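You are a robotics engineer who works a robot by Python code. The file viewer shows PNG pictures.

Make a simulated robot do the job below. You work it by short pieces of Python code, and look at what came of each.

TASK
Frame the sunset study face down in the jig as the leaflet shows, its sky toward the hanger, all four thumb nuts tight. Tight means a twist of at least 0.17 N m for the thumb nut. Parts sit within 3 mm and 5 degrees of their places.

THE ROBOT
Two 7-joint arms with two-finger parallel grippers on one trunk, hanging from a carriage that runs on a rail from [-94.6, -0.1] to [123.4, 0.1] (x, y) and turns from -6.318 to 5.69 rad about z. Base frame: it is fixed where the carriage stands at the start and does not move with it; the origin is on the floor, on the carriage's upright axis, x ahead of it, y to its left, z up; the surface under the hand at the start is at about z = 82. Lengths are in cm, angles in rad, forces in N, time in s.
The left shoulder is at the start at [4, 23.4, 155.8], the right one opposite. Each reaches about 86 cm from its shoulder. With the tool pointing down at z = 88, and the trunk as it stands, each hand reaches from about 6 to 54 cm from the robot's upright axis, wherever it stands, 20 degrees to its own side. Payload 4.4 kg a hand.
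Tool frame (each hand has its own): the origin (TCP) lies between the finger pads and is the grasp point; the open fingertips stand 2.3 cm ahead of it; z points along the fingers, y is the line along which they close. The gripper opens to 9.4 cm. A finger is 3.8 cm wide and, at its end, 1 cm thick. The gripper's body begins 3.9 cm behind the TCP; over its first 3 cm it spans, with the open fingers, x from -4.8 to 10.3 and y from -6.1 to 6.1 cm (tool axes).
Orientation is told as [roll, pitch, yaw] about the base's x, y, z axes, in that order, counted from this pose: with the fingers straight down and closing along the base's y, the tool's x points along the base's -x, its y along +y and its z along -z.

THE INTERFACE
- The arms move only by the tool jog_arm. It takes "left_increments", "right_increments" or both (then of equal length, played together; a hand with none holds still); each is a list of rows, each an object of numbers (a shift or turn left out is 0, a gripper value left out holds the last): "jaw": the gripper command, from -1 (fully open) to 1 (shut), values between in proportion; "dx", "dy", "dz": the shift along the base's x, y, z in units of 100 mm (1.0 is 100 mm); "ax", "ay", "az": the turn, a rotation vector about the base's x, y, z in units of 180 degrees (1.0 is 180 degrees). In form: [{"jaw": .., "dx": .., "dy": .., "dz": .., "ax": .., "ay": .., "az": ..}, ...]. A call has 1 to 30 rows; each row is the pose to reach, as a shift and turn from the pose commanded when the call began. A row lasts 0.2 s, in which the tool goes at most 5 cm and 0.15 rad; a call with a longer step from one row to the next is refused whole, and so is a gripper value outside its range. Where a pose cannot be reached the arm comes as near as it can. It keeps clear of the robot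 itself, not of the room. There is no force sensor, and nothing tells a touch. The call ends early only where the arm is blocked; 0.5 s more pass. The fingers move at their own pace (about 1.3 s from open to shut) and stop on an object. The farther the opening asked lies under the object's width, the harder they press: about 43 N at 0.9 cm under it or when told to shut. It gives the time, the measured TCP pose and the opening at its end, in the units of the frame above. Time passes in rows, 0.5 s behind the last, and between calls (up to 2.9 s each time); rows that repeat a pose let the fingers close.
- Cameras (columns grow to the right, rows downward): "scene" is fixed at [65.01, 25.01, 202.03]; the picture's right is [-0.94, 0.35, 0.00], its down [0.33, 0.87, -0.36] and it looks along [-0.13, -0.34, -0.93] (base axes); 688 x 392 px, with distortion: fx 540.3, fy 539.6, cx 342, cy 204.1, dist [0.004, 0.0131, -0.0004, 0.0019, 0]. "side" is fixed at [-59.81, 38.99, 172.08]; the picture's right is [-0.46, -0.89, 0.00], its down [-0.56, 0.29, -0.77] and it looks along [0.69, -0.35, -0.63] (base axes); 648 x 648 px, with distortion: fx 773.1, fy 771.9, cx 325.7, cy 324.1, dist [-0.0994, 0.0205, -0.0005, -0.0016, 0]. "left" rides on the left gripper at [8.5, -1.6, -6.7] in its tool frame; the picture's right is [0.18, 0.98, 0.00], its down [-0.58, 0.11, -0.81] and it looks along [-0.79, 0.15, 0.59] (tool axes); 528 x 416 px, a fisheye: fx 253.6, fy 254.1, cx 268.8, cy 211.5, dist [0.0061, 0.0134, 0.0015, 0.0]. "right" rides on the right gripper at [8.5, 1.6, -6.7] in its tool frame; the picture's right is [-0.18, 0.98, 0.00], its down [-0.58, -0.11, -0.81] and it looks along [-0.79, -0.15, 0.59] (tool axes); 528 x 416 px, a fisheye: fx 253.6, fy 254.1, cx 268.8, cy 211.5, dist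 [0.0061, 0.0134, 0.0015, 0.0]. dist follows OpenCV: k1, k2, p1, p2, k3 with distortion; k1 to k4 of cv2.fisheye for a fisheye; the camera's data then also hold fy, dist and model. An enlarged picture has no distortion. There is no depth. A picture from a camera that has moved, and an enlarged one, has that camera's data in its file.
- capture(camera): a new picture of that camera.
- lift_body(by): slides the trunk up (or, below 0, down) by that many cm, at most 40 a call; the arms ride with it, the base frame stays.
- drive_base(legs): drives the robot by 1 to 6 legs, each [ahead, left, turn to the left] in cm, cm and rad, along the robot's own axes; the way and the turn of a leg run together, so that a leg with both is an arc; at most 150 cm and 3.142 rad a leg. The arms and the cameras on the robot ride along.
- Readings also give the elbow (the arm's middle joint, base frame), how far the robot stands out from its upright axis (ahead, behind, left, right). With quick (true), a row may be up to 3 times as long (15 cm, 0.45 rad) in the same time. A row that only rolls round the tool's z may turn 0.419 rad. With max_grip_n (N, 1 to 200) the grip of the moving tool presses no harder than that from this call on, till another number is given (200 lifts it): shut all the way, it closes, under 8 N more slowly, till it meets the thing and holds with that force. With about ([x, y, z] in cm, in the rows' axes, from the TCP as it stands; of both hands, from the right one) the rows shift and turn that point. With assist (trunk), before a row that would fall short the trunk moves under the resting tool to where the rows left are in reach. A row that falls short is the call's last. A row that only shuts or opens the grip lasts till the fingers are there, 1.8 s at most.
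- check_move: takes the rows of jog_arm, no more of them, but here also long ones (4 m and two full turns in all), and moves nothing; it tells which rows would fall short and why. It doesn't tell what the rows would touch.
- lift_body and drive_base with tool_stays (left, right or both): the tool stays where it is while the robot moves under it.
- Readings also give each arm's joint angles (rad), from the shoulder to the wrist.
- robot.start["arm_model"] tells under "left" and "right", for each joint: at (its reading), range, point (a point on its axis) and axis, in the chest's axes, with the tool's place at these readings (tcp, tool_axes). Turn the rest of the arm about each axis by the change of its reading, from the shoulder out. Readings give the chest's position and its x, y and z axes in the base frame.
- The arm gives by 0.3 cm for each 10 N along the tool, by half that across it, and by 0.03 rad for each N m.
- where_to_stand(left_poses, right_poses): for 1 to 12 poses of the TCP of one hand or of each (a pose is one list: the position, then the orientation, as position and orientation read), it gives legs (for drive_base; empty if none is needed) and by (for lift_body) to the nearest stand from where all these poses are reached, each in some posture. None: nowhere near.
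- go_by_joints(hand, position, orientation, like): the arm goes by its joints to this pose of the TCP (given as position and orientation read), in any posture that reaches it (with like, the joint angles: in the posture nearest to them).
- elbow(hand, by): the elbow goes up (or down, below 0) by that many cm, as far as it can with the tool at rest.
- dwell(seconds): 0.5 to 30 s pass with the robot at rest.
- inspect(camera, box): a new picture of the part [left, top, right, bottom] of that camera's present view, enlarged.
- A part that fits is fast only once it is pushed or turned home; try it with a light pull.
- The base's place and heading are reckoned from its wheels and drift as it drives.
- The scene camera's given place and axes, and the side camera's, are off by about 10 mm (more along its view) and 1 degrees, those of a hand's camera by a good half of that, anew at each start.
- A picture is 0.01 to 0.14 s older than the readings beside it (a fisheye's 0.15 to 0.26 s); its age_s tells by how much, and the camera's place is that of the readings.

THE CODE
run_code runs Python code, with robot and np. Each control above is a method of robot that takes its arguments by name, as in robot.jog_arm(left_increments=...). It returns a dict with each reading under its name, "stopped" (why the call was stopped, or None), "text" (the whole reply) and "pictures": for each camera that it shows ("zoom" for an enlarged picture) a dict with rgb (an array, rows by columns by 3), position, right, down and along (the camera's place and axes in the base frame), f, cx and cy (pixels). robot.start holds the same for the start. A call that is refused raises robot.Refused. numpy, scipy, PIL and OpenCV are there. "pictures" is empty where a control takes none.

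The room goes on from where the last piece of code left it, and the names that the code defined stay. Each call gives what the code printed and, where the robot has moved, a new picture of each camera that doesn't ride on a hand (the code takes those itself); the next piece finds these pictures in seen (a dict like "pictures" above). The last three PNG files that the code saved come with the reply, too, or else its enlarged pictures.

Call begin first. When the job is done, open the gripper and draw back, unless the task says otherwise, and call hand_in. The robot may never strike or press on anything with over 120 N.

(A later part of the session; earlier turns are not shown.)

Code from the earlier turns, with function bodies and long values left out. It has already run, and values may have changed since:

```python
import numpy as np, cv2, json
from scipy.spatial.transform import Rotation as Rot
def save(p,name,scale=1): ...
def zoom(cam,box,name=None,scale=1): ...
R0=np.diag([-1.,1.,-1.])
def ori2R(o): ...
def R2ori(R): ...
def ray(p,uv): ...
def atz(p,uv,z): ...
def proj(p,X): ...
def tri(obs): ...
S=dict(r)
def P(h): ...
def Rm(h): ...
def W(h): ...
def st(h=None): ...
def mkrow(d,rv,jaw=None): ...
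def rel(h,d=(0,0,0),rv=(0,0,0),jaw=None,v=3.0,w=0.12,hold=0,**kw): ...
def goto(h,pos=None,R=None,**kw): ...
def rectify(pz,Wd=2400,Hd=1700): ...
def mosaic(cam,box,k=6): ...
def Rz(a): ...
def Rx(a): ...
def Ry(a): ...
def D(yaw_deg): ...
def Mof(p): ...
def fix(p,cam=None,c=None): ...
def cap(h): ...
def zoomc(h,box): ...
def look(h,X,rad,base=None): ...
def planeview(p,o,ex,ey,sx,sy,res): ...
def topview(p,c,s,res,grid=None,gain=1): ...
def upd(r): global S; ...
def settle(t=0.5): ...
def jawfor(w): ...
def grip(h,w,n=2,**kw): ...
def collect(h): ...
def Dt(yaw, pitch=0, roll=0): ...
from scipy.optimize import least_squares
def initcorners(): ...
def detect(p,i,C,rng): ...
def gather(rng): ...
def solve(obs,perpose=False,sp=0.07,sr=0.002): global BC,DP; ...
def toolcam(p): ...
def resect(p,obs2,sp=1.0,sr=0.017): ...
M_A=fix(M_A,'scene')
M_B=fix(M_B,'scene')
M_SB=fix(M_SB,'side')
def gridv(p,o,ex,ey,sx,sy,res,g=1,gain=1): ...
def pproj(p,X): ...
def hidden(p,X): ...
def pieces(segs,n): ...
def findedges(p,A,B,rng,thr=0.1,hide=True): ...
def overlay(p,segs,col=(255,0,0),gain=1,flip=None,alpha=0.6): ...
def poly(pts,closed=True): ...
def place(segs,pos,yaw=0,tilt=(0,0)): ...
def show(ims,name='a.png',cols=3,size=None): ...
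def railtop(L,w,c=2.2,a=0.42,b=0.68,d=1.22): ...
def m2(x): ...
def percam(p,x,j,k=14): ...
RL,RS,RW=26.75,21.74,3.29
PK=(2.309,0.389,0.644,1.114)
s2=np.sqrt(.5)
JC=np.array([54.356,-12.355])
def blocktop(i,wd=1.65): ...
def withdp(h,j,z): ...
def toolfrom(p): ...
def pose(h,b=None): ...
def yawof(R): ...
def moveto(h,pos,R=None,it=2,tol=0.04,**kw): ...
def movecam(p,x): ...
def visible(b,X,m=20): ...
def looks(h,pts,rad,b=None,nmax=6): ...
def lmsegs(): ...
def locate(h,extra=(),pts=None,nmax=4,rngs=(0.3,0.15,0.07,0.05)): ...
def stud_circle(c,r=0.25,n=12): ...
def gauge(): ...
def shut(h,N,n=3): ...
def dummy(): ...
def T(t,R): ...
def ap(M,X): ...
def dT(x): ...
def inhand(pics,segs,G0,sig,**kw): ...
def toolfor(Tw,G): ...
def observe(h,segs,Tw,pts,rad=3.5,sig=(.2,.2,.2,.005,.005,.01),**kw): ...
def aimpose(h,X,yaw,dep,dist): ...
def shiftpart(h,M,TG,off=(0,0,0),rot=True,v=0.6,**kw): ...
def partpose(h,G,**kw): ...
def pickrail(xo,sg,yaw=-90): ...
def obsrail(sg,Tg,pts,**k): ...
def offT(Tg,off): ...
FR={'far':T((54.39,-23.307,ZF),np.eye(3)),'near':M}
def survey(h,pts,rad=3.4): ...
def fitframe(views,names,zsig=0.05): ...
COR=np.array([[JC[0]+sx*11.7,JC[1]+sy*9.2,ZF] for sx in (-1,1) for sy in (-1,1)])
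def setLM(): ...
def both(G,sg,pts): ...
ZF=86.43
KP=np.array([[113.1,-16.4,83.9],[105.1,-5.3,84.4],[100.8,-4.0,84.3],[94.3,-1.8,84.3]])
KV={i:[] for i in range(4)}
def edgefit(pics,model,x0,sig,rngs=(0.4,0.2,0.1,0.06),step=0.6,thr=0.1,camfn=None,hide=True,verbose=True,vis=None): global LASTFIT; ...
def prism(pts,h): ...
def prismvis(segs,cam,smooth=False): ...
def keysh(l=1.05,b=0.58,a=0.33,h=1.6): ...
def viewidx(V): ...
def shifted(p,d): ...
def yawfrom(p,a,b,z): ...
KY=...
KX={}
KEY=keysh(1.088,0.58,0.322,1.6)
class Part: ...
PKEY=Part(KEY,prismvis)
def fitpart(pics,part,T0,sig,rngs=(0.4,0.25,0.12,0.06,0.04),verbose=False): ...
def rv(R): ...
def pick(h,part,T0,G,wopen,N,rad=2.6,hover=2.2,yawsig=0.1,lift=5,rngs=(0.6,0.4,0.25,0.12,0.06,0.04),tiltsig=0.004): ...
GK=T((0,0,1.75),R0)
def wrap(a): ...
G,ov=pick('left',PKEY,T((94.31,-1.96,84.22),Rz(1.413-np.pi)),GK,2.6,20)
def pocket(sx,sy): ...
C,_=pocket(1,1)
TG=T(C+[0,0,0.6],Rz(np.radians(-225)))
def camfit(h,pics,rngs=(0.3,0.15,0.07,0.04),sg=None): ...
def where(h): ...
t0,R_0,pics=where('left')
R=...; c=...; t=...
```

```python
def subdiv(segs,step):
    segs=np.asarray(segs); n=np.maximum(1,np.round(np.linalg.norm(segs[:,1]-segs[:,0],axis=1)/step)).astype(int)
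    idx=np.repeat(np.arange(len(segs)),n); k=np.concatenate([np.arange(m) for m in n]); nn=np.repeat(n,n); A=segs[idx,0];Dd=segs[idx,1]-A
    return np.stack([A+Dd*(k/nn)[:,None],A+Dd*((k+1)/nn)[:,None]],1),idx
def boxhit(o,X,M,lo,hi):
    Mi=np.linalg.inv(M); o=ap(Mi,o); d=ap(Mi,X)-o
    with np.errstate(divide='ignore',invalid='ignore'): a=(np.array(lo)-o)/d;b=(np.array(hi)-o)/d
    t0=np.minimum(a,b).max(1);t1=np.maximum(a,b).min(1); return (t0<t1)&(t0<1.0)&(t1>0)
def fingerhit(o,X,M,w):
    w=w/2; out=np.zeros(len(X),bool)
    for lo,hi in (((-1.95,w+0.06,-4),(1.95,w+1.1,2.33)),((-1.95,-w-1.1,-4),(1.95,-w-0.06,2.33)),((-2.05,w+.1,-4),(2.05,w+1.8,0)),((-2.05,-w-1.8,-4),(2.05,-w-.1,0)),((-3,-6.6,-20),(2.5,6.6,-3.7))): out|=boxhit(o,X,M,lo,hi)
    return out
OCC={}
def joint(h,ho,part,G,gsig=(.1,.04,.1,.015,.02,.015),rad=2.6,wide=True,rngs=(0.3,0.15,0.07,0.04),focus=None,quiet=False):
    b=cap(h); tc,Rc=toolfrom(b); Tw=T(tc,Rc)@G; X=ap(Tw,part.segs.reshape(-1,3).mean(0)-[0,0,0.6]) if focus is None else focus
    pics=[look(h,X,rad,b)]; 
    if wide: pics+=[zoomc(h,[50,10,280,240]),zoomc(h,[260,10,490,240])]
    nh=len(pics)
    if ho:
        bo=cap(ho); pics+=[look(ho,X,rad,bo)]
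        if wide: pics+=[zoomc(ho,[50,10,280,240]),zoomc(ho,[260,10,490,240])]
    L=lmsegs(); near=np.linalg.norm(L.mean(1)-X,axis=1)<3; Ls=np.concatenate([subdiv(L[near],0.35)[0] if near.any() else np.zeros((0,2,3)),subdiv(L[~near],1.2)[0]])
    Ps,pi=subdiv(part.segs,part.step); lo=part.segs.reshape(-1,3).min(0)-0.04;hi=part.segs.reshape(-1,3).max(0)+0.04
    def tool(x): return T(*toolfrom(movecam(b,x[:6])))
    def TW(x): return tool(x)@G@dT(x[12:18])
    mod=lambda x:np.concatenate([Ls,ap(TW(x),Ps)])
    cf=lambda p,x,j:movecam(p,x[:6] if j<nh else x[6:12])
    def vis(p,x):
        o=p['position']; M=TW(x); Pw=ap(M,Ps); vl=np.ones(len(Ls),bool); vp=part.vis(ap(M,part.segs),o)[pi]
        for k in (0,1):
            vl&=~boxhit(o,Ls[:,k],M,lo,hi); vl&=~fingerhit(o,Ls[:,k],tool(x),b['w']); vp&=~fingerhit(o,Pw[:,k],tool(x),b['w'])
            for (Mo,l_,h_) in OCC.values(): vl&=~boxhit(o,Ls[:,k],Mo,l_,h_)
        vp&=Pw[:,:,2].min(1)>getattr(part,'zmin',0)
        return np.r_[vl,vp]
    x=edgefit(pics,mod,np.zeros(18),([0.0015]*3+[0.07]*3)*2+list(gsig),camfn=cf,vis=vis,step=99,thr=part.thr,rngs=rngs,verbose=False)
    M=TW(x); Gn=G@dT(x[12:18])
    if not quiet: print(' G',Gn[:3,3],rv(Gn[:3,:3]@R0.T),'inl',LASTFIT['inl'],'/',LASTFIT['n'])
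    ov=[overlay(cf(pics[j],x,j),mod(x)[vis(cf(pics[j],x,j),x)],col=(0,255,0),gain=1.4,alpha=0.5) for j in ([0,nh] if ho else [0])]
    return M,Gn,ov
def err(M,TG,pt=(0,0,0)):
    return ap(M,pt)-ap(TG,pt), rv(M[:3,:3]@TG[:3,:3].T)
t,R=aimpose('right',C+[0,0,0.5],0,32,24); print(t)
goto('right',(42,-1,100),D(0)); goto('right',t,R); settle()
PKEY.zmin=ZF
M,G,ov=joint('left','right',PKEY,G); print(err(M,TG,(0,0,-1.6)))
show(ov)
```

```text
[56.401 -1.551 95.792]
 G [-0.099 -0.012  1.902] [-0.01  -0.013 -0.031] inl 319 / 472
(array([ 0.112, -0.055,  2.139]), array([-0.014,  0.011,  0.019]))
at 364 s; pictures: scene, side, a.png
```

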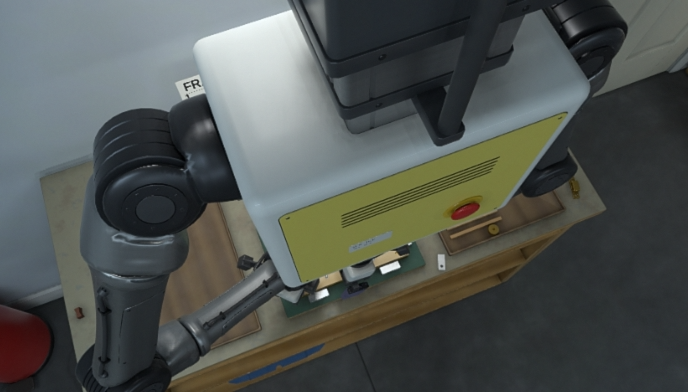

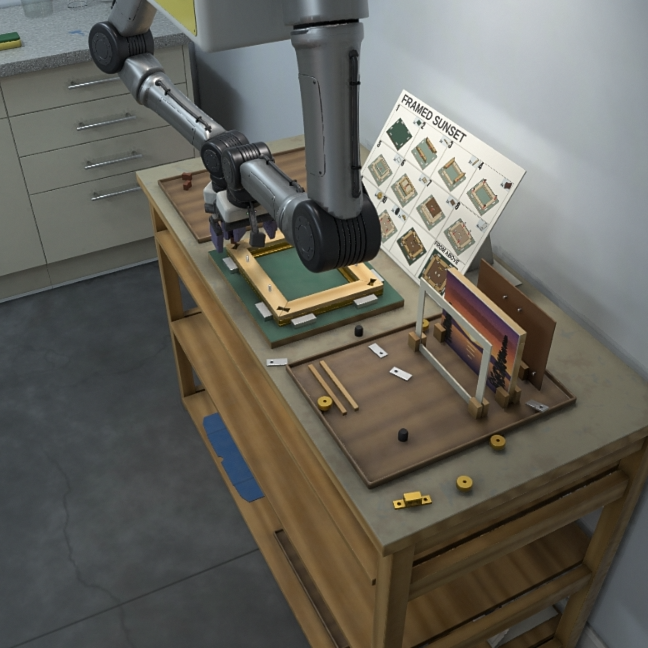

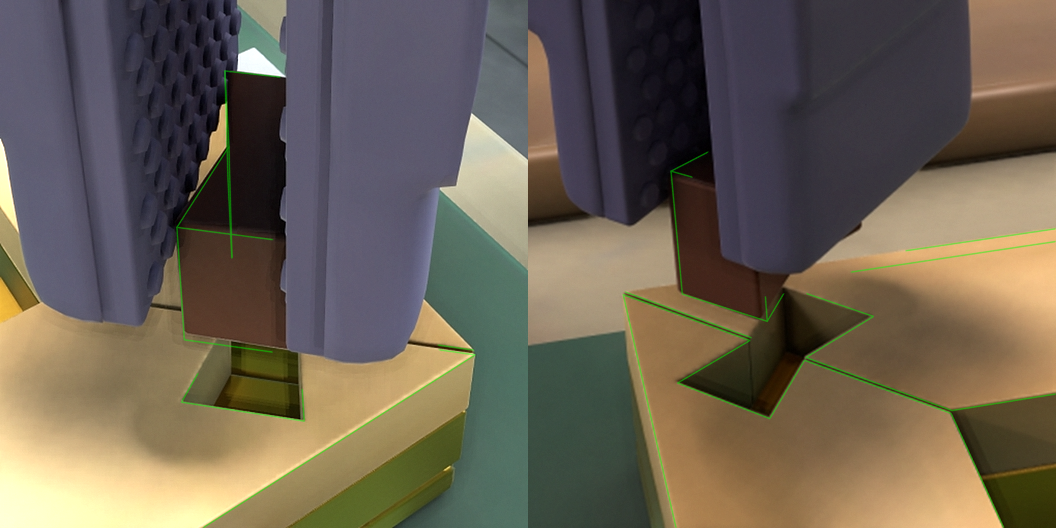

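```python
def setOCC():
    for k in FR:
        L=RL if k in('far','near') else RS
        OCC[k]=(FR[k],(-L/2+2,0.06,-2.5),(L/2-2,RW-0.06,-0.06))
setOCC()
G=T(G[:3,3]*[1,0,1],Ry(-0.013)@R0); GS=(.1,.03,.1,.005,.02,.005)
t,R=aimpose('right',C+[0,0,0.5],-35,26,24); print(t)
goto('right',t,R); rel('left',(-0.1,0.05,-0.7),hold=2)
M,G,ov=joint('left','right',PKEY,G,GS); print(err(M,TG,(0,0,-1.6)))
M,G,ov=joint('left','right',PKEY,G,GS,rngs=(0.1,0.06,0.04),rad=2.0); print(err(M,TG,(0,0,-1.6)))
show(ov)
```

```text
[58.303  4.234 94.731]
 G [-0.1   -0.016  1.895] [-0.004 -0.017 -0.005] inl 342 / 502
(array([-0.036,  0.033,  1.422]), array([-0.008,  0.008, -0.005]))
 G [-0.102 -0.022  1.903] [-0.006 -0.015 -0.009] inl 328 / 488
(array([-0.034,  0.031,  1.414]), array([-0.011,  0.008, -0.002]))
at 367 s; pictures: scene, side, a.png
```

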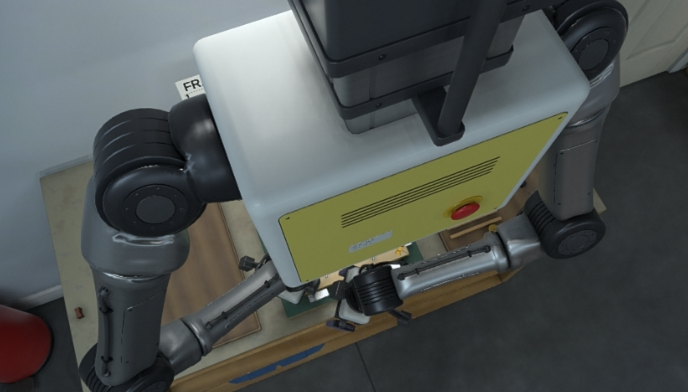

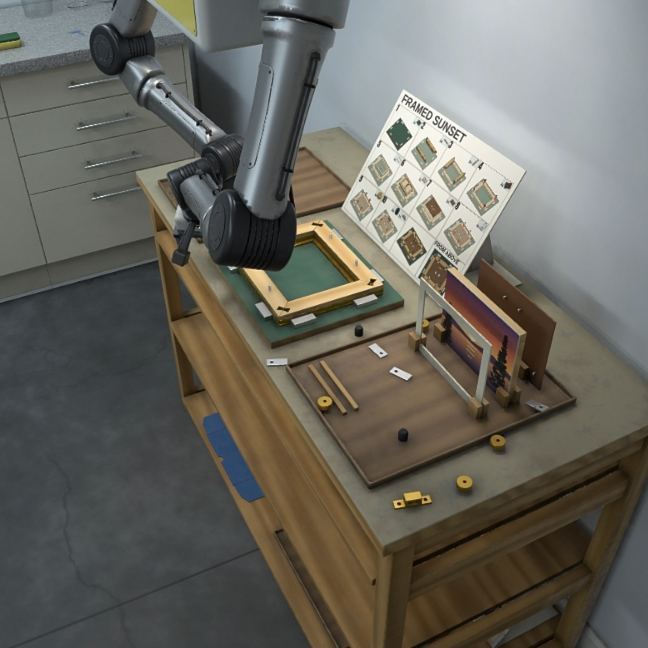

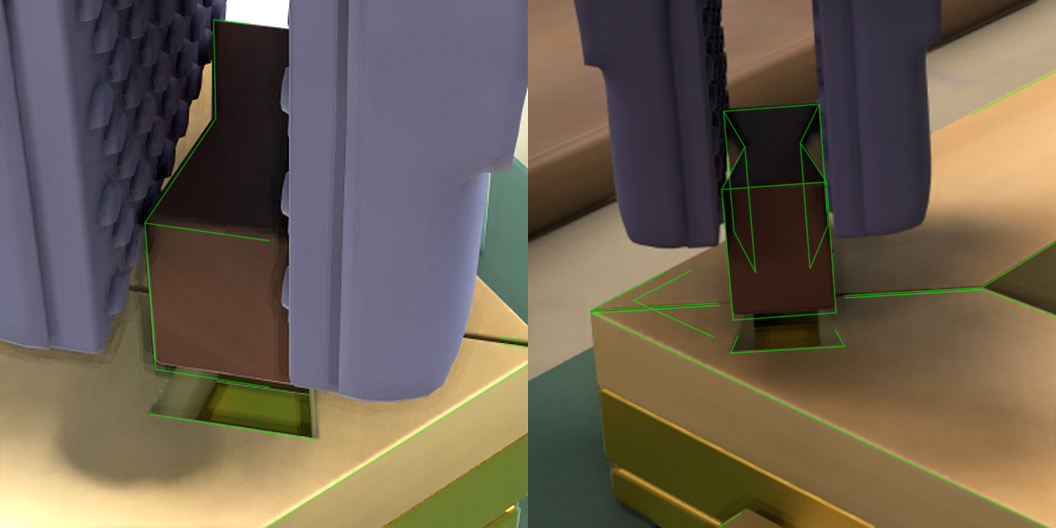

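```python
GT=(.02,.01,.02,.003,.008,.003)
def meas(h,ho,part,TG,pt,gs=GT,wide=False,rad=2.4,**k):
    global G,M,OV
    M,G,OV=joint(h,ho,part,G,gs,wide=wide,rad=rad,quiet=True,**k); e,r=err(M,TG,pt); print('  e',e,'r',r,'G',G[:3,3],LASTFIT['inl'],'/',LASTFIT['n']); return e,r
def servo(h,ho,part,TG,pt,zoff,tol=0.03,n=6,rot=True,**k):
    for i in range(n):
        e,r=meas(h,ho,part,TG,pt,**k); d=np.array([0,0,zoff])-e
        if np.abs(d[:2]).max()<tol and abs(d[2])<0.08: return e
        if abs(d[2])<0.05: d[2]=0
        rr=-r if (rot and i==0 and np.linalg.norm(r)>0.008) else np.zeros(3)
        lever=P(h)-ap(M,pt); d=d+np.cross(rr,lever)
        rel(h,d,rr,v=0.5,hold=2)
    return e
KB=(0,0,-1.6)
e=servo('left','right',PKEY,TG,KB,1.08)
rel('left',(0,0,-0.35),v=0.12,hold=2); e,r=meas('left','right',PKEY,TG,KB)
show(OV,size=400)
```

```text
e [-0.046  0.027  1.421] r [-0.015  0.005 -0.002] G [-0.113 -0.013  1.879] 98 / 101
  e [ 0.006 -0.011  1.122] r [ 0.003  0.005 -0.001] G [-0.126 -0.01   1.874] 93 / 98
  e [-0.023  0.043  0.829] r [ 0.001  0.005 -0.   ] G [-0.126 -0.011  1.879] 65 / 67
at 369 s; pictures: scene, side, a.png
```

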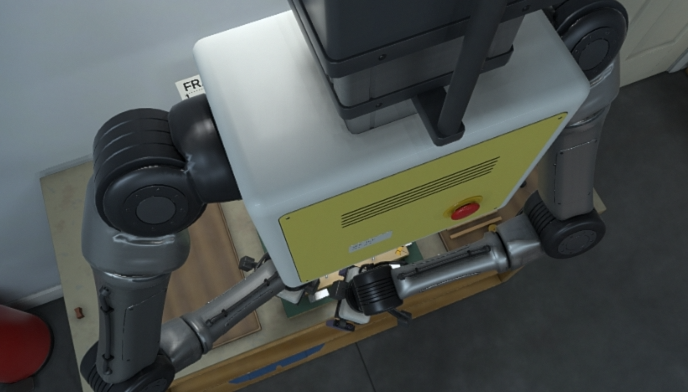

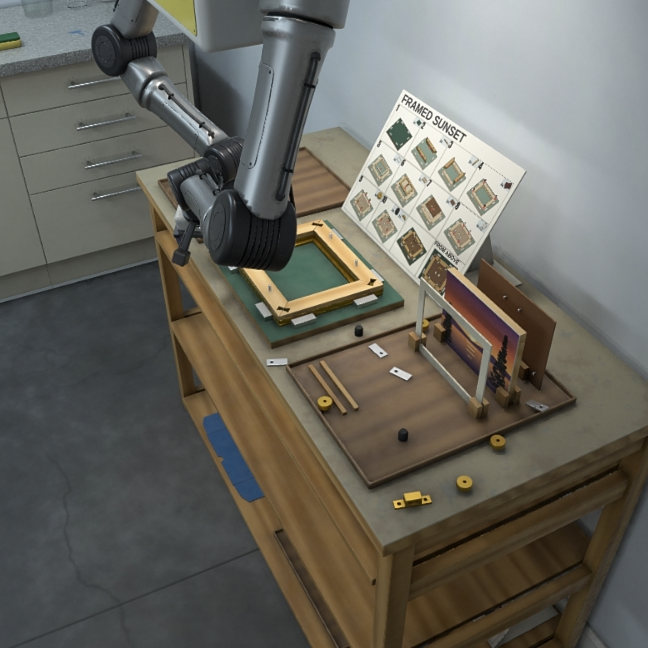

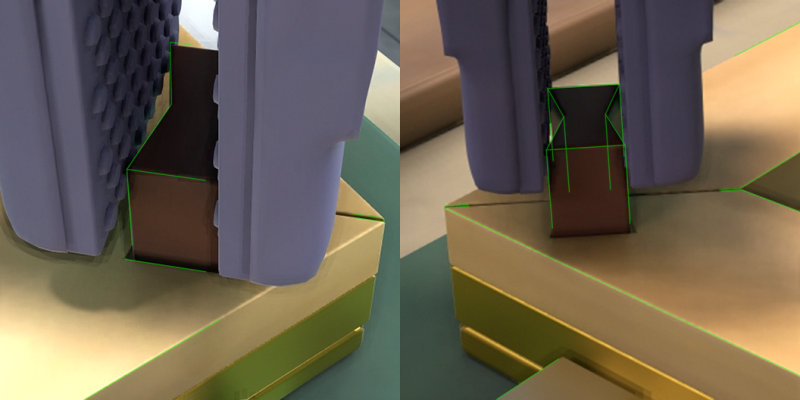

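```python
for dz in (-0.3,-0.3,-0.25,-0.15):
    rel('left',(-e[0]*0.5,-e[1]*0.5,dz),v=0.15,hold=2); e,r=meas('left','right',PKEY,TG,KB,gs=(.03,.01,.06,.003,.01,.003)); print(P('left'))
show(OV,size=400)
```

```text
e [-0.024  0.034  0.48 ] r [ 0.001  0.003 -0.   ] G [-0.128 -0.01   1.893] 56 / 59
[66.16 -3.23 89.36]
  e [-0.024  0.043  0.069] r [ 0.001  0.003 -0.001] G [-0.134 -0.005  1.885] 55 / 58
[66.12 -2.99 88.87]
  e [-0.033  0.043 -0.007] r [ 0.002  0.004 -0.001] G [-0.131 -0.005  1.879] 51 / 57
[66.06 -3.21 88.86]
  e [-0.04   0.011 -0.009] r [ 0.001  0.007 -0.   ] G [-0.124 -0.002  1.873] 50 / 54
[66.07 -3.21 88.86]
at 373 s; pictures: scene, side, a.png
```

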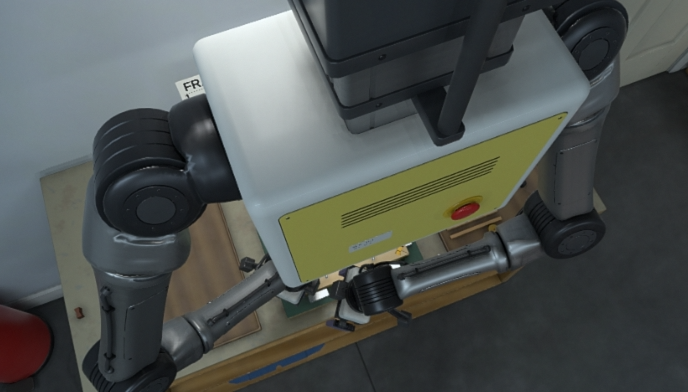

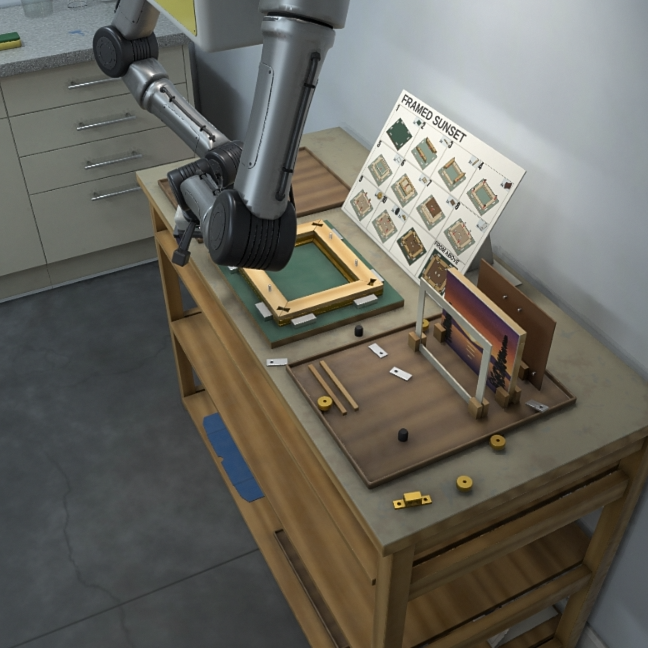

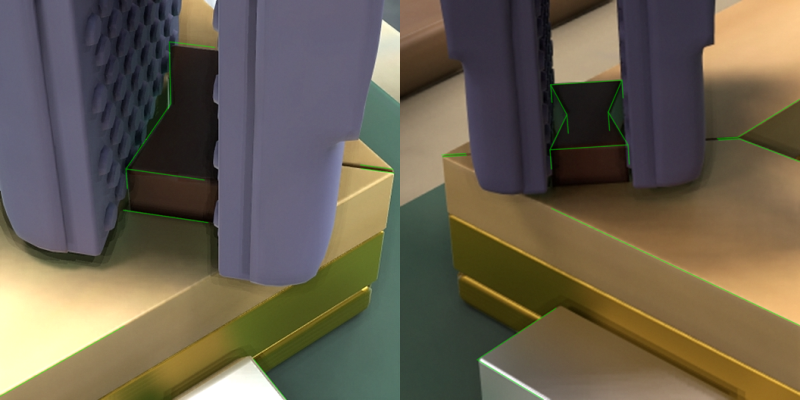

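```python
rel('left',(0,0,0.6),v=0.15,hold=2); e,r=meas('left','right',PKEY,TG,KB,gs=(.03,.01,.06,.003,.01,.003)); print(P('left')); o1=OV
show(OV,size=400)
```

```text
e [ 0.006 -0.014  0.38 ] r [ 0.001  0.004 -0.002] G [-0.133 -0.005  1.9  ] 58 / 61
[66.29 -3.28 89.13]
at 374 s; pictures: scene, side, a.png
```

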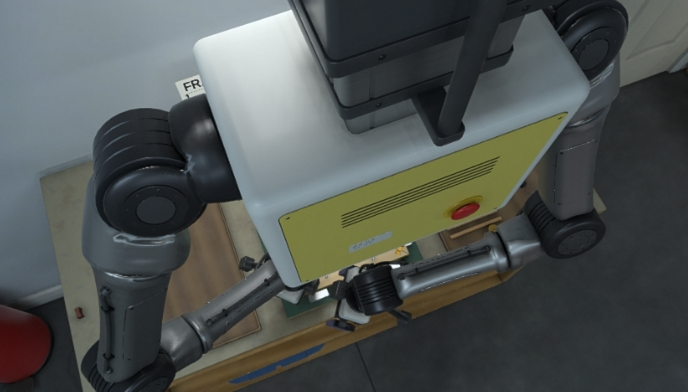

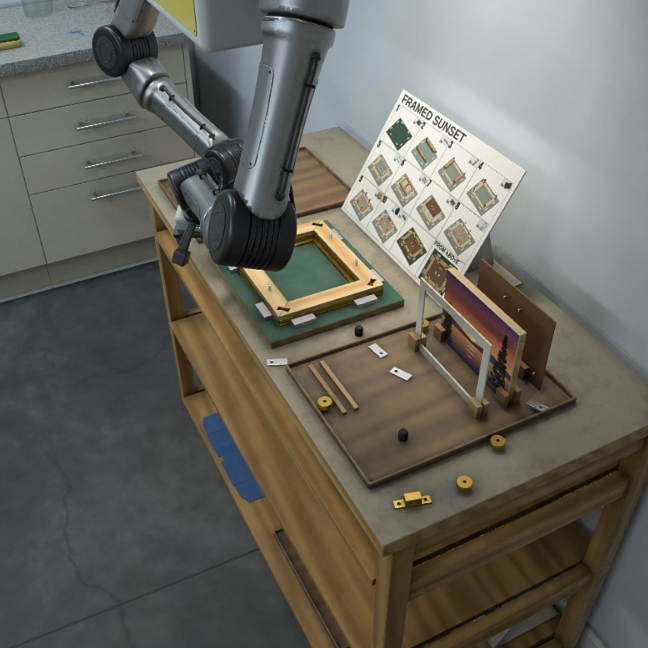

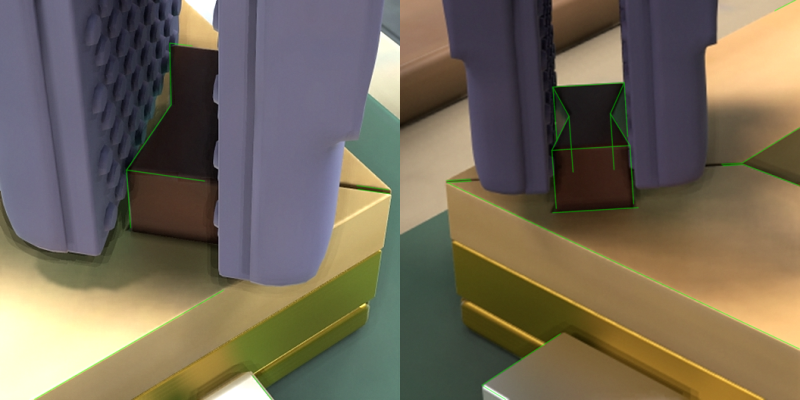

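```python
shut('left',40)
rel('left',(0,0,-1.05),v=0.15,hold=3); e,r=meas('left','right',PKEY,TG,KB,gs=(.03,.01,.1,.003,.01,.003)); print(P('left'))
rel('left',(0,0,0.95),v=0.2,hold=2); e,r=meas('left','right',PKEY,TG,KB,gs=(.03,.01,.1,.003,.01,.003)); print(P('left'))
show(OV,size=300)
```

```text
e [ 0.018 -0.052 -0.02 ] r [ 0.001  0.001 -0.   ] G [-0.143 -0.001  1.854] 40 / 46
[66.2  -3.33 88.8 ]
  e [-0.037  0.007  0.388] r [-0.001  0.001 -0.001] G [-0.145  0.     1.855] 43 / 47
[66.14 -3.1  89.18]
at 379 s; pictures: scene, side, a.png
```

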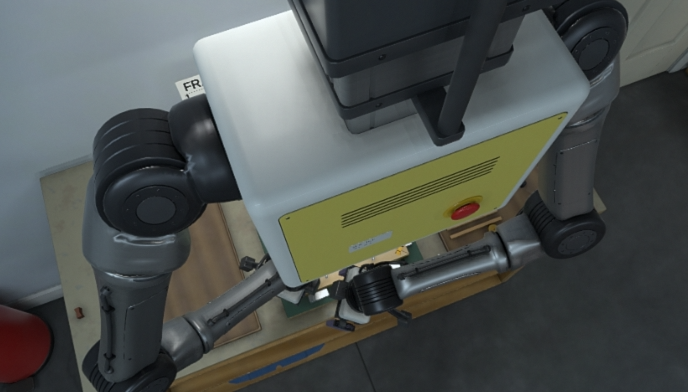

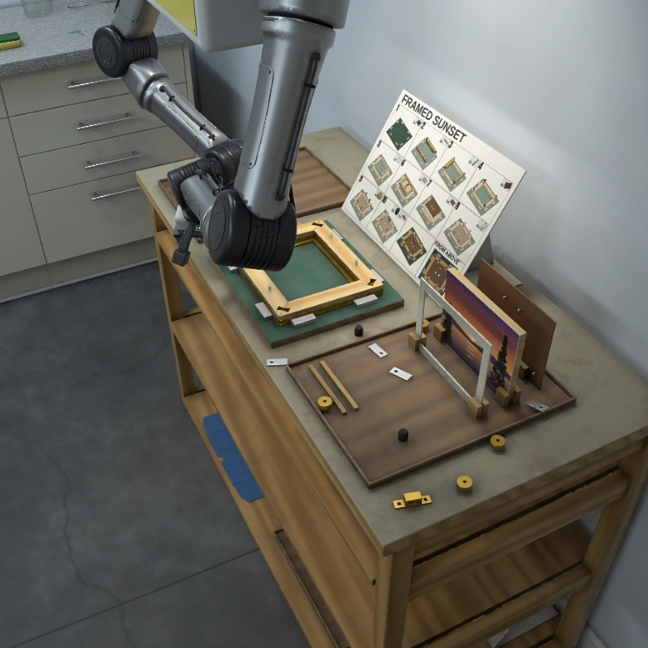

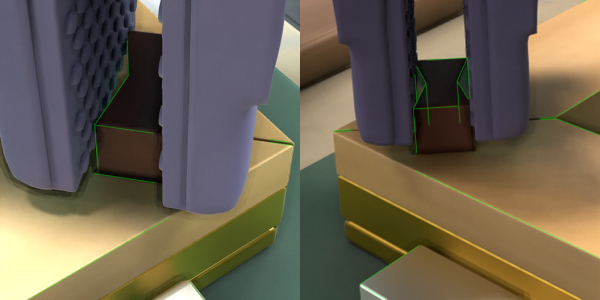

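```python
rel('left',(0,0,-0.45),v=0.15,hold=2); e,r=meas('left','right',PKEY,TG,KB,gs=(.03,.01,.1,.003,.01,.003))
grip('left',2.6,n=3); rel('left',(0,0,5),v=1.0,hold=1)
KEYS=[(T(M[:3,3],M[:3,:3]))]
OCC['k0']=(M,(-1.15,-.65,-0.6),(1.15,.65,0.03))
goto('right',(42,-4,99),D(-10))
def insertkey(sx,sy,yaw,oyaw,dep=25,dist=24):
    global G,M,TG,C,e
    C,_=pocket(sx,sy); TG=T(C+[0,0,0.6],Rz(np.radians(yaw)))
    G=T(G[:3,3]*[1,0,1],R0)
    t,R=toolfor(offT(TG,(0,0,1.6)),G); goto('left',t+[0,0,2.5],R); moveto('left',t,R,it=1,v=1)
    t,R=aimpose('right',C+[0,0,0.5],oyaw,dep,dist); print('obs',t); goto('right',t,R); settle()
    M,G,ov=joint('left','right',PKEY,G,GS); print(err(M,TG,KB))
    e=servo('left','right',PKEY,TG,KB,1.08)
    rel('left',(0,0,-0.35),v=0.12,hold=2); e,r=meas('left','right',PKEY,TG,KB)
    return e
def finishkey():
    global e
    for k in range(5):
        dz=-min(0.35,e[2]+0.1); z0=e[2]
        rel('left',(-e[0]*0.5,-e[1]*0.5,dz),v=0.15,hold=2); e,r=meas('left','right',PKEY,TG,KB,gs=(.03,.01,.06,.003,.01,.003))
        if e[2]<0.04: break
        if z0-e[2]<0.08 and e[2]>0.15: raise RuntimeError('key stuck')
    o=OV; grip('left',2.6,n=3); rel('left',(0,0,5),v=1.0,hold=1); KEYS.append(M); OCC['k%d'%len(KEYS)]=(M,(-1.15,-.65,-0.6),(1.15,.65,0.03)); return o
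GK=T((0,0,1.8),R0)
goto('left',(85,-4,93),D(-226)); goto('left',(100.7,-4,91),D(-226))
G,ov=pick('left',PKEY,T((100.76,-4.06,84.22),Rz(2.337)),GK,2.4,20)
goto('left',(82,-14,93),D(-150))
e=insertkey(1,-1,-135,12); st()
show(ov[2:]+OV,size=330)
```

```text
e [ 0.016 -0.019 -0.007] r [ 0.002  0.002 -0.   ] G [-0.144  0.001  1.827] 41 / 44
 pre [100.872  -4.129  84.191] [ 0.001 -0.     2.354] 50 / 52
 d [-0.035  0.094 -0.66 ] [-0.     0.001  0.002] 45 / 48
 d [-0.125  0.014 -0.082] [-0.001  0.001  0.001] 48 / 48
 d [-0.045  0.17   0.032] [-0.001 -0.    -0.   ] 50 / 52
 w 1.11
 w 1.11
 in hand [-0.098 -0.001  1.89 ] [-0.001 -0.007 -0.007] 12 / 12
obs [ 55.285 -22.353  94.546]
 G [-0.033 -0.033  1.822] [0.001 0.001 0.   ] inl 279 / 378
(array([0.123, 0.003, 1.611]), array([0.002, 0.007, 0.   ]))
  e [0.123 0.009 1.599] r [ 0.001  0.009 -0.001] G [-0.034 -0.033  1.823] 76 / 78
  e [0.012 0.054 0.999] r [ 0.    -0.002 -0.   ] G [-0.029 -0.029  1.831] 40 / 41
  e [-0.132 -0.052  1.048] r [-0.002 -0.    -0.001] G [-0.042 -0.025  1.84 ] 55 / 57
  e [ 0.117 -0.006  1.144] r [-0.001 -0.001 -0.003] G [-0.043 -0.021  1.839] 65 / 69
  e [-0.053  0.041  0.956] r [-0.001 -0.003  0.   ] G [-0.035 -0.018  1.838] 39 / 41
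  e [-0.104  0.009  1.057] r [-0.003  0.002 -0.002] G [-0.044 -0.014  1.839] 50 / 55
  e [ 0.031 -0.008  0.788] r [-0.004 -0.    -0.001] G [-0.046 -0.012  1.847] 41 / 42
left [ 66.08 -21.55  89.58] [ 0.003 -0.001 -2.357] w 1.11 elb [85.61, 2.34, 117.13] q [-0.243, 0.314, -0.66, 1.703, 0.091, -1.318, -0.094]
right [ 55.19 -22.65  94.73] [ 0.01  -0.401  0.207] w 9.39 elb [19.08, -14.4, 118.05] q [0.279, 0.353, -1.36, 1.674, 0.571, -1.052, -0.557]
 base [52.33, 0.01, -1.572] out [29.5, 9.7, 40.9, 40.4] chest [52.42, -0.03, 152.72] t 410.7
at 411 s; pictures: scene, side, a.png
```

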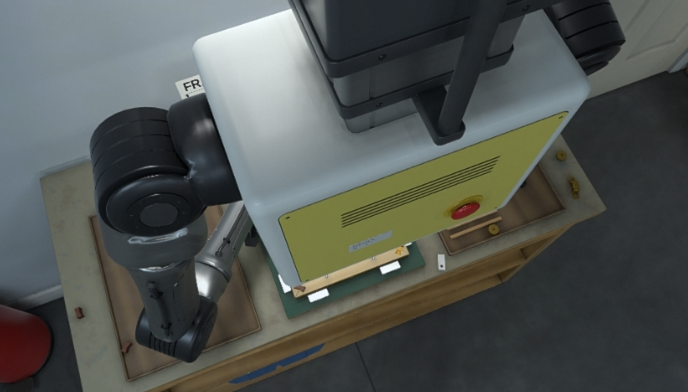

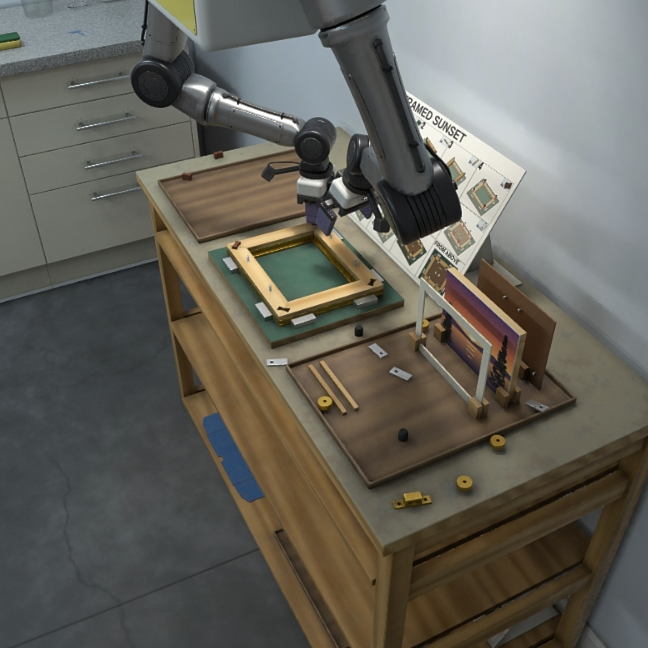

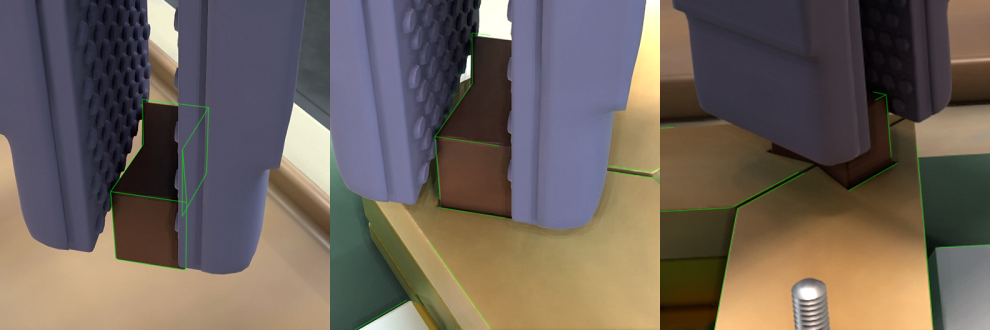

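```python
o=finishkey()
goto('right',(34,-4,100),D(-20)); goto('right',(24,0,100),D(-10))
goto('left',(88,-8,93),D(-133)); goto('left',(105,-5.4,91),D(-133))
G,ov=pick('left',PKEY,T((105.0,-5.39,84.21),Rz(-2.322)),T((0,0,1.82),R0),2.2,20)
goto('left',(70,-4,93),D(-135)); goto('left',(44,-3,93),D(-135))
def servo(h,ho,part,TG,pt,zoff,tol=0.04,n=8,rot=True,gain=0.75,**k):
    for i in range(n):
        e,r=meas(h,ho,part,TG,pt,**k); d=np.array([0,0,zoff])-e
        if np.abs(d[:2]).max()<tol and d[2]>-0.15: return e
        if np.linalg.norm(d[:2])<0.2: d[:2]*=gain
        if abs(d[2])<0.08: d[2]=0
        rr=-r if (rot and i==0 and np.linalg.norm(r)>0.01) else np.zeros(3)
        lever=P(h)-ap(M,pt); d=d+np.cross(rr,lever)
        rel(h,d,rr,v=0.5,hold=2)
    e,r=meas(h,ho,part,TG,pt,**k); return e
e=insertkey(-1,1,-135,25); st()
show(o+OV,size=300,cols=4)
```

```text
e [ 0.058 -0.03   0.394] r [-0.001 -0.001 -0.002] G [-0.041 -0.011  1.851] 39 / 40
  e [ 0.044 -0.008  0.091] r [-0.001 -0.003 -0.002] G [-0.032 -0.009  1.832] 35 / 35
  e [ 0.035 -0.005  0.003] r [-0.    -0.003 -0.001] G [-0.036 -0.009  1.843] 33 / 33
 pre [105.05   -5.429  84.211] [-0.002  0.002 -2.318] 48 / 51
 d [-0.028  0.096 -0.752] [-0.001  0.004  0.003] 42 / 47
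 d [ 0.049 -0.159 -0.008] [ 0.006  0.002 -0.   ] 50 / 52
 d [0.003 0.045 0.075] [0.007 0.002 0.002] 48 / 52
 w 1.1
 w 1.1
 in hand [-0.032  0.008  1.742] [ 0.003 -0.026 -0.007] 11 / 11
obs [32.227 -6.231 94.546]
 G [-0.018 -0.029  1.715] [-0.001 -0.009 -0.001] inl 259 / 390
(array([-0.037,  0.027,  1.655]), array([-0.011,  0.004, -0.002]))
  e [-0.016  0.012  1.653] r [-0.01   0.003 -0.002] G [-0.018 -0.025  1.709] 74 / 84
  e [-0.011 -0.001  0.989] r [ 0.001 -0.    -0.002] G [-0.01  -0.023  1.709] 37 / 42
  e [0.036 0.052 0.801] r [ 0.001  0.001 -0.003] G [-0.006 -0.021  1.706] 38 / 38
left [42.59 -3.06 89.33] [-0.001  0.009 -2.357] w 1.1 elb [68.65, 10.81, 118.92] q [-0.463, -0.117, -0.944, 1.401, -0.461, -1.248, 0.244]
right [32.14 -6.14 94.62] [ 0.004 -0.404  0.429] w 9.39 elb [-0.02, -6.64, 128.71] q [0.115, 0.962, -1.574, 1.993, 0.428, -0.702, -0.691]
 base [52.33, 0.01, -1.572] out [27.1, 19.2, 29.8, 59.2] chest [52.37, 0.05, 152.62] t 444.7
at 445 s; pictures: scene, side, a.png
```

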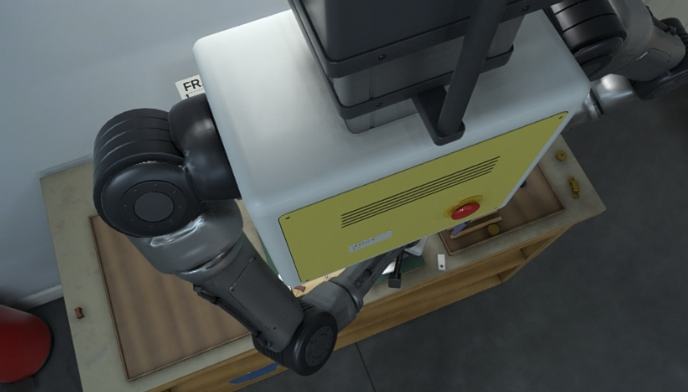

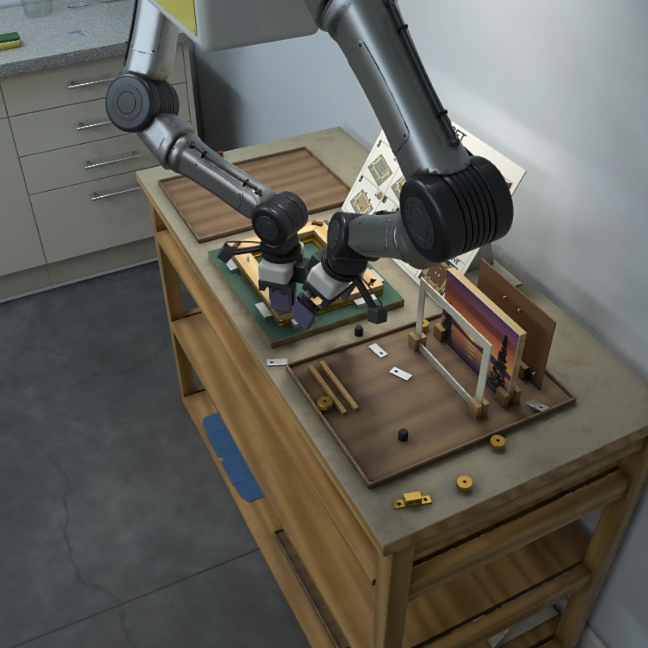

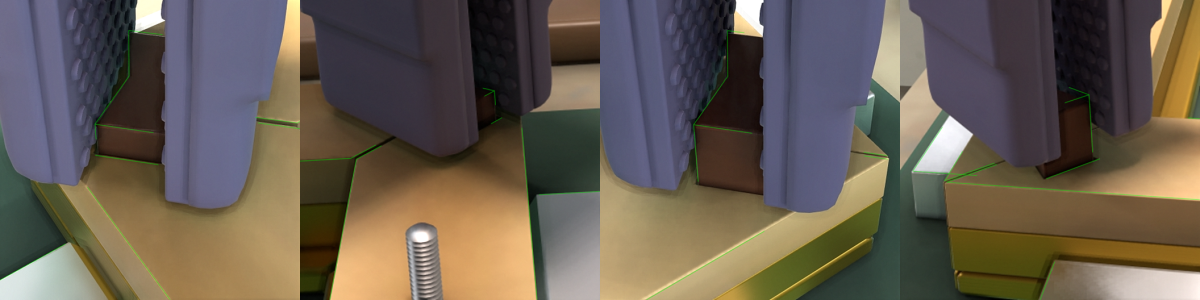

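```python
o=finishkey()
goto('right',(26,0,101),D(-30))
goto('left',(70,-6,94),D(-100)); goto('left',(100,-12,93),D(-84)); goto('left',(112.5,-16,91),D(-84)); st('left')
G,ov=pick('left',PKEY,T((113.15,-16.4,83.77),Rz(np.radians(-84.2))),T((0,0,1.82),R0),2.6,20)
goto('left',(90,-12,93),D(-120)); goto('left',(60,-14,93),D(-200)); goto('left',(44,-20,93),D(-225)); st('left')
e=insertkey(-1,-1,-225,-42); st()
show(ov[1:]+OV,size=300,cols=4)
```

```text
e [-0.057 -0.     0.319] r [ 0.005 -0.005 -0.001] G [-0.01  -0.018  1.716] 34 / 34
  e [ 0.077 -0.09   0.037] r [ 0.005 -0.005 -0.   ] G [-0.01  -0.015  1.715] 29 / 30
left [112.62 -15.87  91.  ] [-0.006  0.    -1.463] w 2.61 elb [104.93, 5.35, 130.97] q [-0.532, 0.899, -0.086, 1.292, 1.058, -0.81, -0.127]
 base [52.33, 0.01, -1.572] out [27.1, 13.7, 65.3, 62.0] chest [52.42, -0.02, 152.59] t 459.0
 pre [113.417 -16.332  83.745] [-0.    -0.001 -1.47 ] 47 / 52
 d [ 0.042  0.006 -0.613] [-0.004 -0.001  0.061] 39 / 47
 d [-0.012  0.014 -0.1  ] [-0.002 -0.    -0.06 ] 53 / 55
 d [-0.072  0.008  0.076] [-0.004  0.001 -0.054] 46 / 50
 w 1.1
 w 1.1
 in hand [-0.043 -0.061  1.735] [-0.004 -0.014  0.001] 12 / 13
left [ 43.87 -20.22  93.05] [-0.004 -0.007  2.358] w 1.09 elb [73.97, -9.14, 115.47] q [0.112, 0.035, -1.246, 1.471, 0.124, -1.478, -1.122]
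 base [52.33, 0.01, -1.572] out [27.5, 9.4, 30.1, 62.0] chest [52.44, -0.01, 152.62] t 474.8
obs [ 35.612 -13.345  94.546]
 G [-0.111 -0.033  1.849] [-0.001 -0.015  0.001] inl 299 / 444
(array([0.024, 0.166, 1.461]), array([0.005, 0.008, 0.002]))
  e [0.001 0.199 1.397] r [0.004 0.007 0.001] G [-0.117 -0.032  1.852] 81 / 86
  e [0.03  0.081 0.97 ] r [0.001 0.003 0.001] G [-0.121 -0.031  1.86 ] 65 / 70
  e [ 0.024 -0.031  1.078] r [-0.001  0.002  0.002] G [-0.127 -0.03   1.863] 72 / 79
  e [ 0.144 -0.097  0.912] r [0.001 0.003 0.   ] G [-0.122 -0.029  1.859] 67 / 71
left [ 42.75 -21.78  89.59] [0.002 0.008 2.358] w 1.09 elb [71.65, -10.44, 116.1] q [0.145, -0.03, -1.243, 1.279, 0.124, -1.358, -1.141]
right [ 35.61 -13.19  94.63] [ 0.    -0.402 -0.735] w 9.39 elb [4.11, 1.03, 125.11] q [-0.232, 0.803, -1.122, 1.995, -0.101, -0.808, 0.503]
 base [52.33, 0.01, -1.572] out [29.1, 9.4, 29.7, 56.2] chest [52.41, -0.02, 152.6] t 480.8
at 481 s; pictures: scene, side, a.png
```

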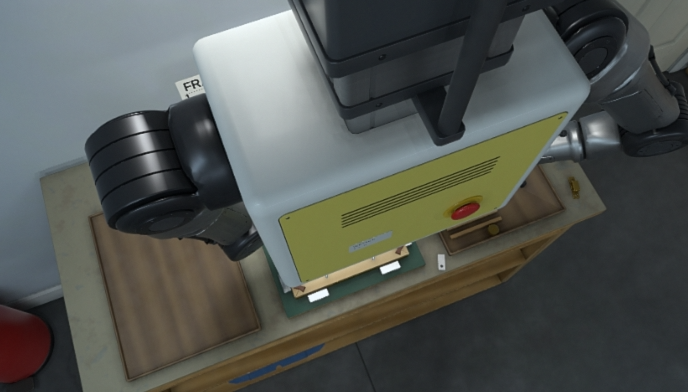

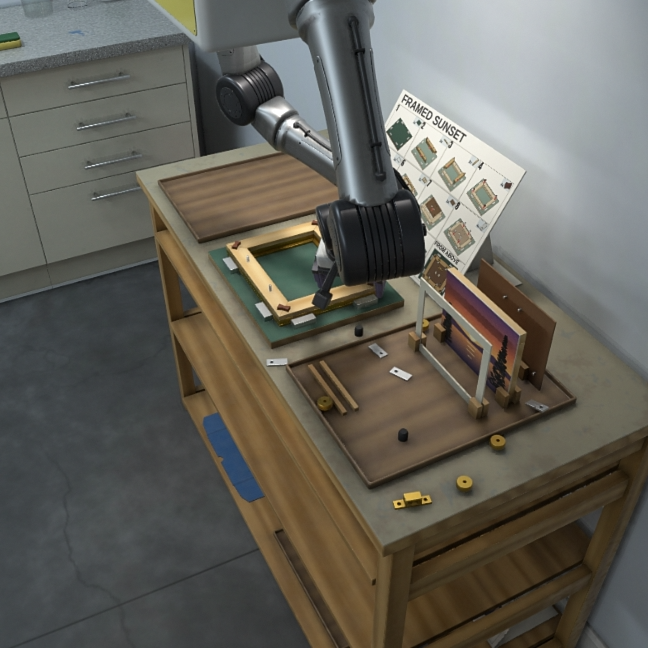

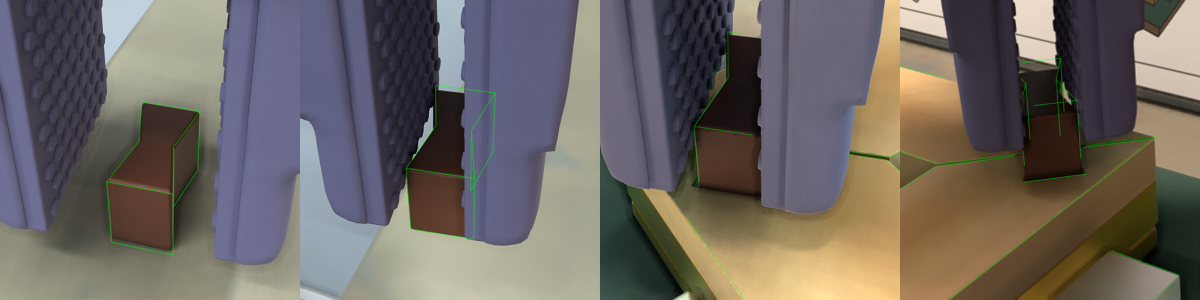

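```python
rel('left',(-0.1,0.07,0.15),hold=2)
e=servo('left','right',PKEY,TG,KB,0.98,rot=False)
rel('left',(-e[0]*.5,-e[1]*.5,-0.3),v=0.12,hold=2); e,r=meas('left','right',PKEY,TG,KB)
if e[2]<0.85: OV=finishkey()
show(OV,size=300)
```

```text
e [-0.017  0.082  0.914] r [0.    0.001 0.001] G [-0.123 -0.028  1.864] 70 / 72
  e [-0.011  0.08   0.908] r [-0.     0.     0.001] G [-0.125 -0.027  1.869] 68 / 72
  e [-0.075 -0.019  0.971] r [ 0. -0.  0.] G [-0.127 -0.027  1.873] 58 / 67
  e [ 0.067 -0.077  0.953] r [-0.002 -0.    -0.001] G [-0.131 -0.026  1.879] 65 / 71
  e [-0.049  0.034  0.968] r [-0.003  0.001 -0.   ] G [-0.134 -0.025  1.883] 63 / 68
  e [-0.039  0.09   0.951] r [-0.003  0.001 -0.001] G [-0.138 -0.024  1.888] 64 / 67
  e [-0.003 -0.011  0.938] r [-0.001 -0.002 -0.003] G [-0.136 -0.025  1.885] 65 / 69
  e [ 0.08  -0.026  0.667] r [-0.002 -0.    -0.001] G [-0.136 -0.023  1.884] 56 / 60
  e [ 0.027 -0.031  0.275] r [-0.002 -0.001 -0.002] G [-0.141 -0.02   1.925] 51 / 57
  e [ 0.053 -0.015 -0.015] r [-0.    -0.002 -0.002] G [-0.153 -0.015  1.941] 44 / 49
at 492 s; pictures: scene, side, a.png
```

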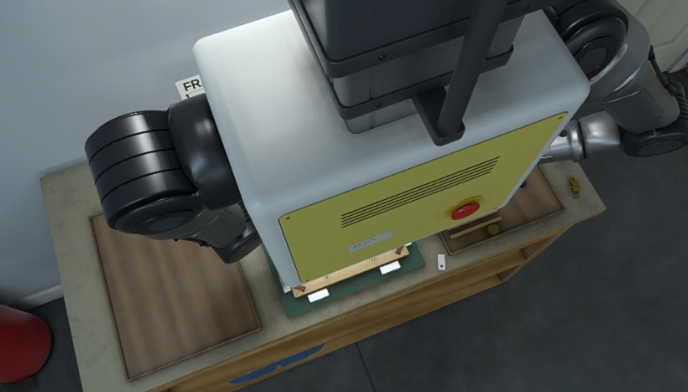

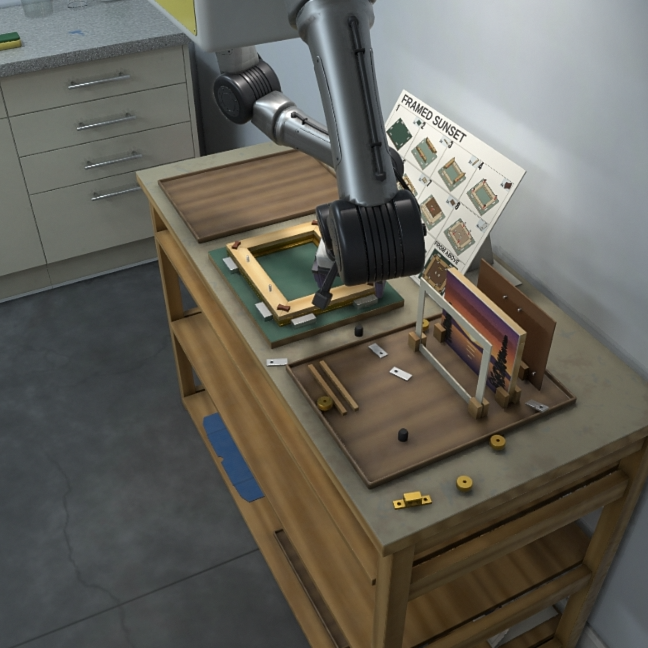

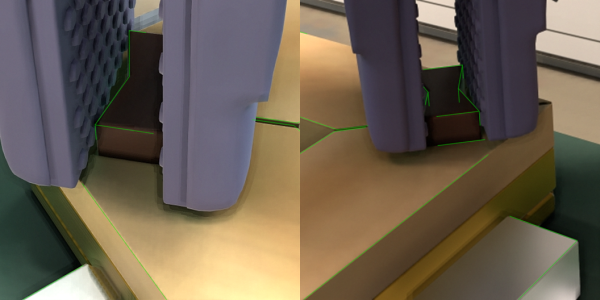

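```python
goto('right',(24,0,101),D(-60)); grip('left',9.42)
STUD=np.array([[JC[0]+sx*5.5,JC[1]+sy*9.28,ZF] for sx in (-1,1) for sy in (-1,1)])
vs=[];SV=[]
for pos,o in (((55,-14,98),(-270,10)),((56,-12,97),(-180,10)),((54,-8,98),(-90,10))):
    goto('left',pos,Dt(*o)); vs.append(survey('left',COR))
ov=fitframe(vs,['far','near','mx','px']); setLM(); setOCC()
kov=[]
vv=[[movecam(p,x) for p in v] for v,x in zip(vs,[camfit('left',v) for v in vs])]; allp=[p for v in vv for p in v]
PKT=Part(KEY,lambda sg,c:np.r_[np.ones(6,bool),np.zeros(12,bool)])
for K in KEYS:
    pp=[p for p in allp if (abs(pproj(p,K[:3,3])[0]-264)<150).all() and not hidden(p,K[None,:3,3])[0]]
    M,o=fitpart(pp,PKT,K,[.1,.1,.1,.01,.01,.02],rngs=(0.15,0.08,0.04)); print('key',M[:3,3]-[0,0,ZF],len(pp)); kov.append(o[0])
goto('left',(80,-8,100),D(-90))
show(kov,size=280,cols=4)
for uv1,uv2,n in (((301,375),(969,169),'sp +x'),((793,199),(1398,580),'sp -x'),((242,257),(1130,122),'cv +x'),((724,86),(1570,521),'cv -x'),((709,60),(1610,504),'cv -x back')):
    print(n,tri([(M_B,uv1),(M_SB,uv2)]))
```

```text
inl 569 / 581
far [  0.027 -10.953  86.425] yaw 0.0007
near [-0.051 10.891 86.425] yaw 3.1401
mx [-13.437  -0.012  86.425] yaw -1.5684
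px [13.407 -0.016 86.425] yaw 1.5712
key [66.089 -3.101  0.589] 1
key [ 66.164 -21.647   0.568] 3
key [42.544 -3.09   0.614] 2
key [ 42.579 -21.658   0.557] 2
sp +x (array([ 26.835, -21.903,  97.53 ]), [np.float64(0.06078088332593954), np.float64(0.06078088332591258)])
sp -x (array([  6.799, -21.846,  97.641]), [np.float64(0.01958107036593198), np.float64(0.01958107036593199)])
cv +x (array([ 26.752, -27.23 ,  97.492]), [np.float64(0.044420706955603795), np.float64(0.04442070695559949)])
cv -x (array([  6.809, -27.238,  97.524]), [np.float64(0.023602315414571036), np.float64(0.023602315414566307)])
cv -x back (array([  6.82 , -28.473,  97.595]), [np.float64(0.004873689766766247), np.float64(0.004873689766788208)])
at 507 s; pictures: scene, side, a.png
```

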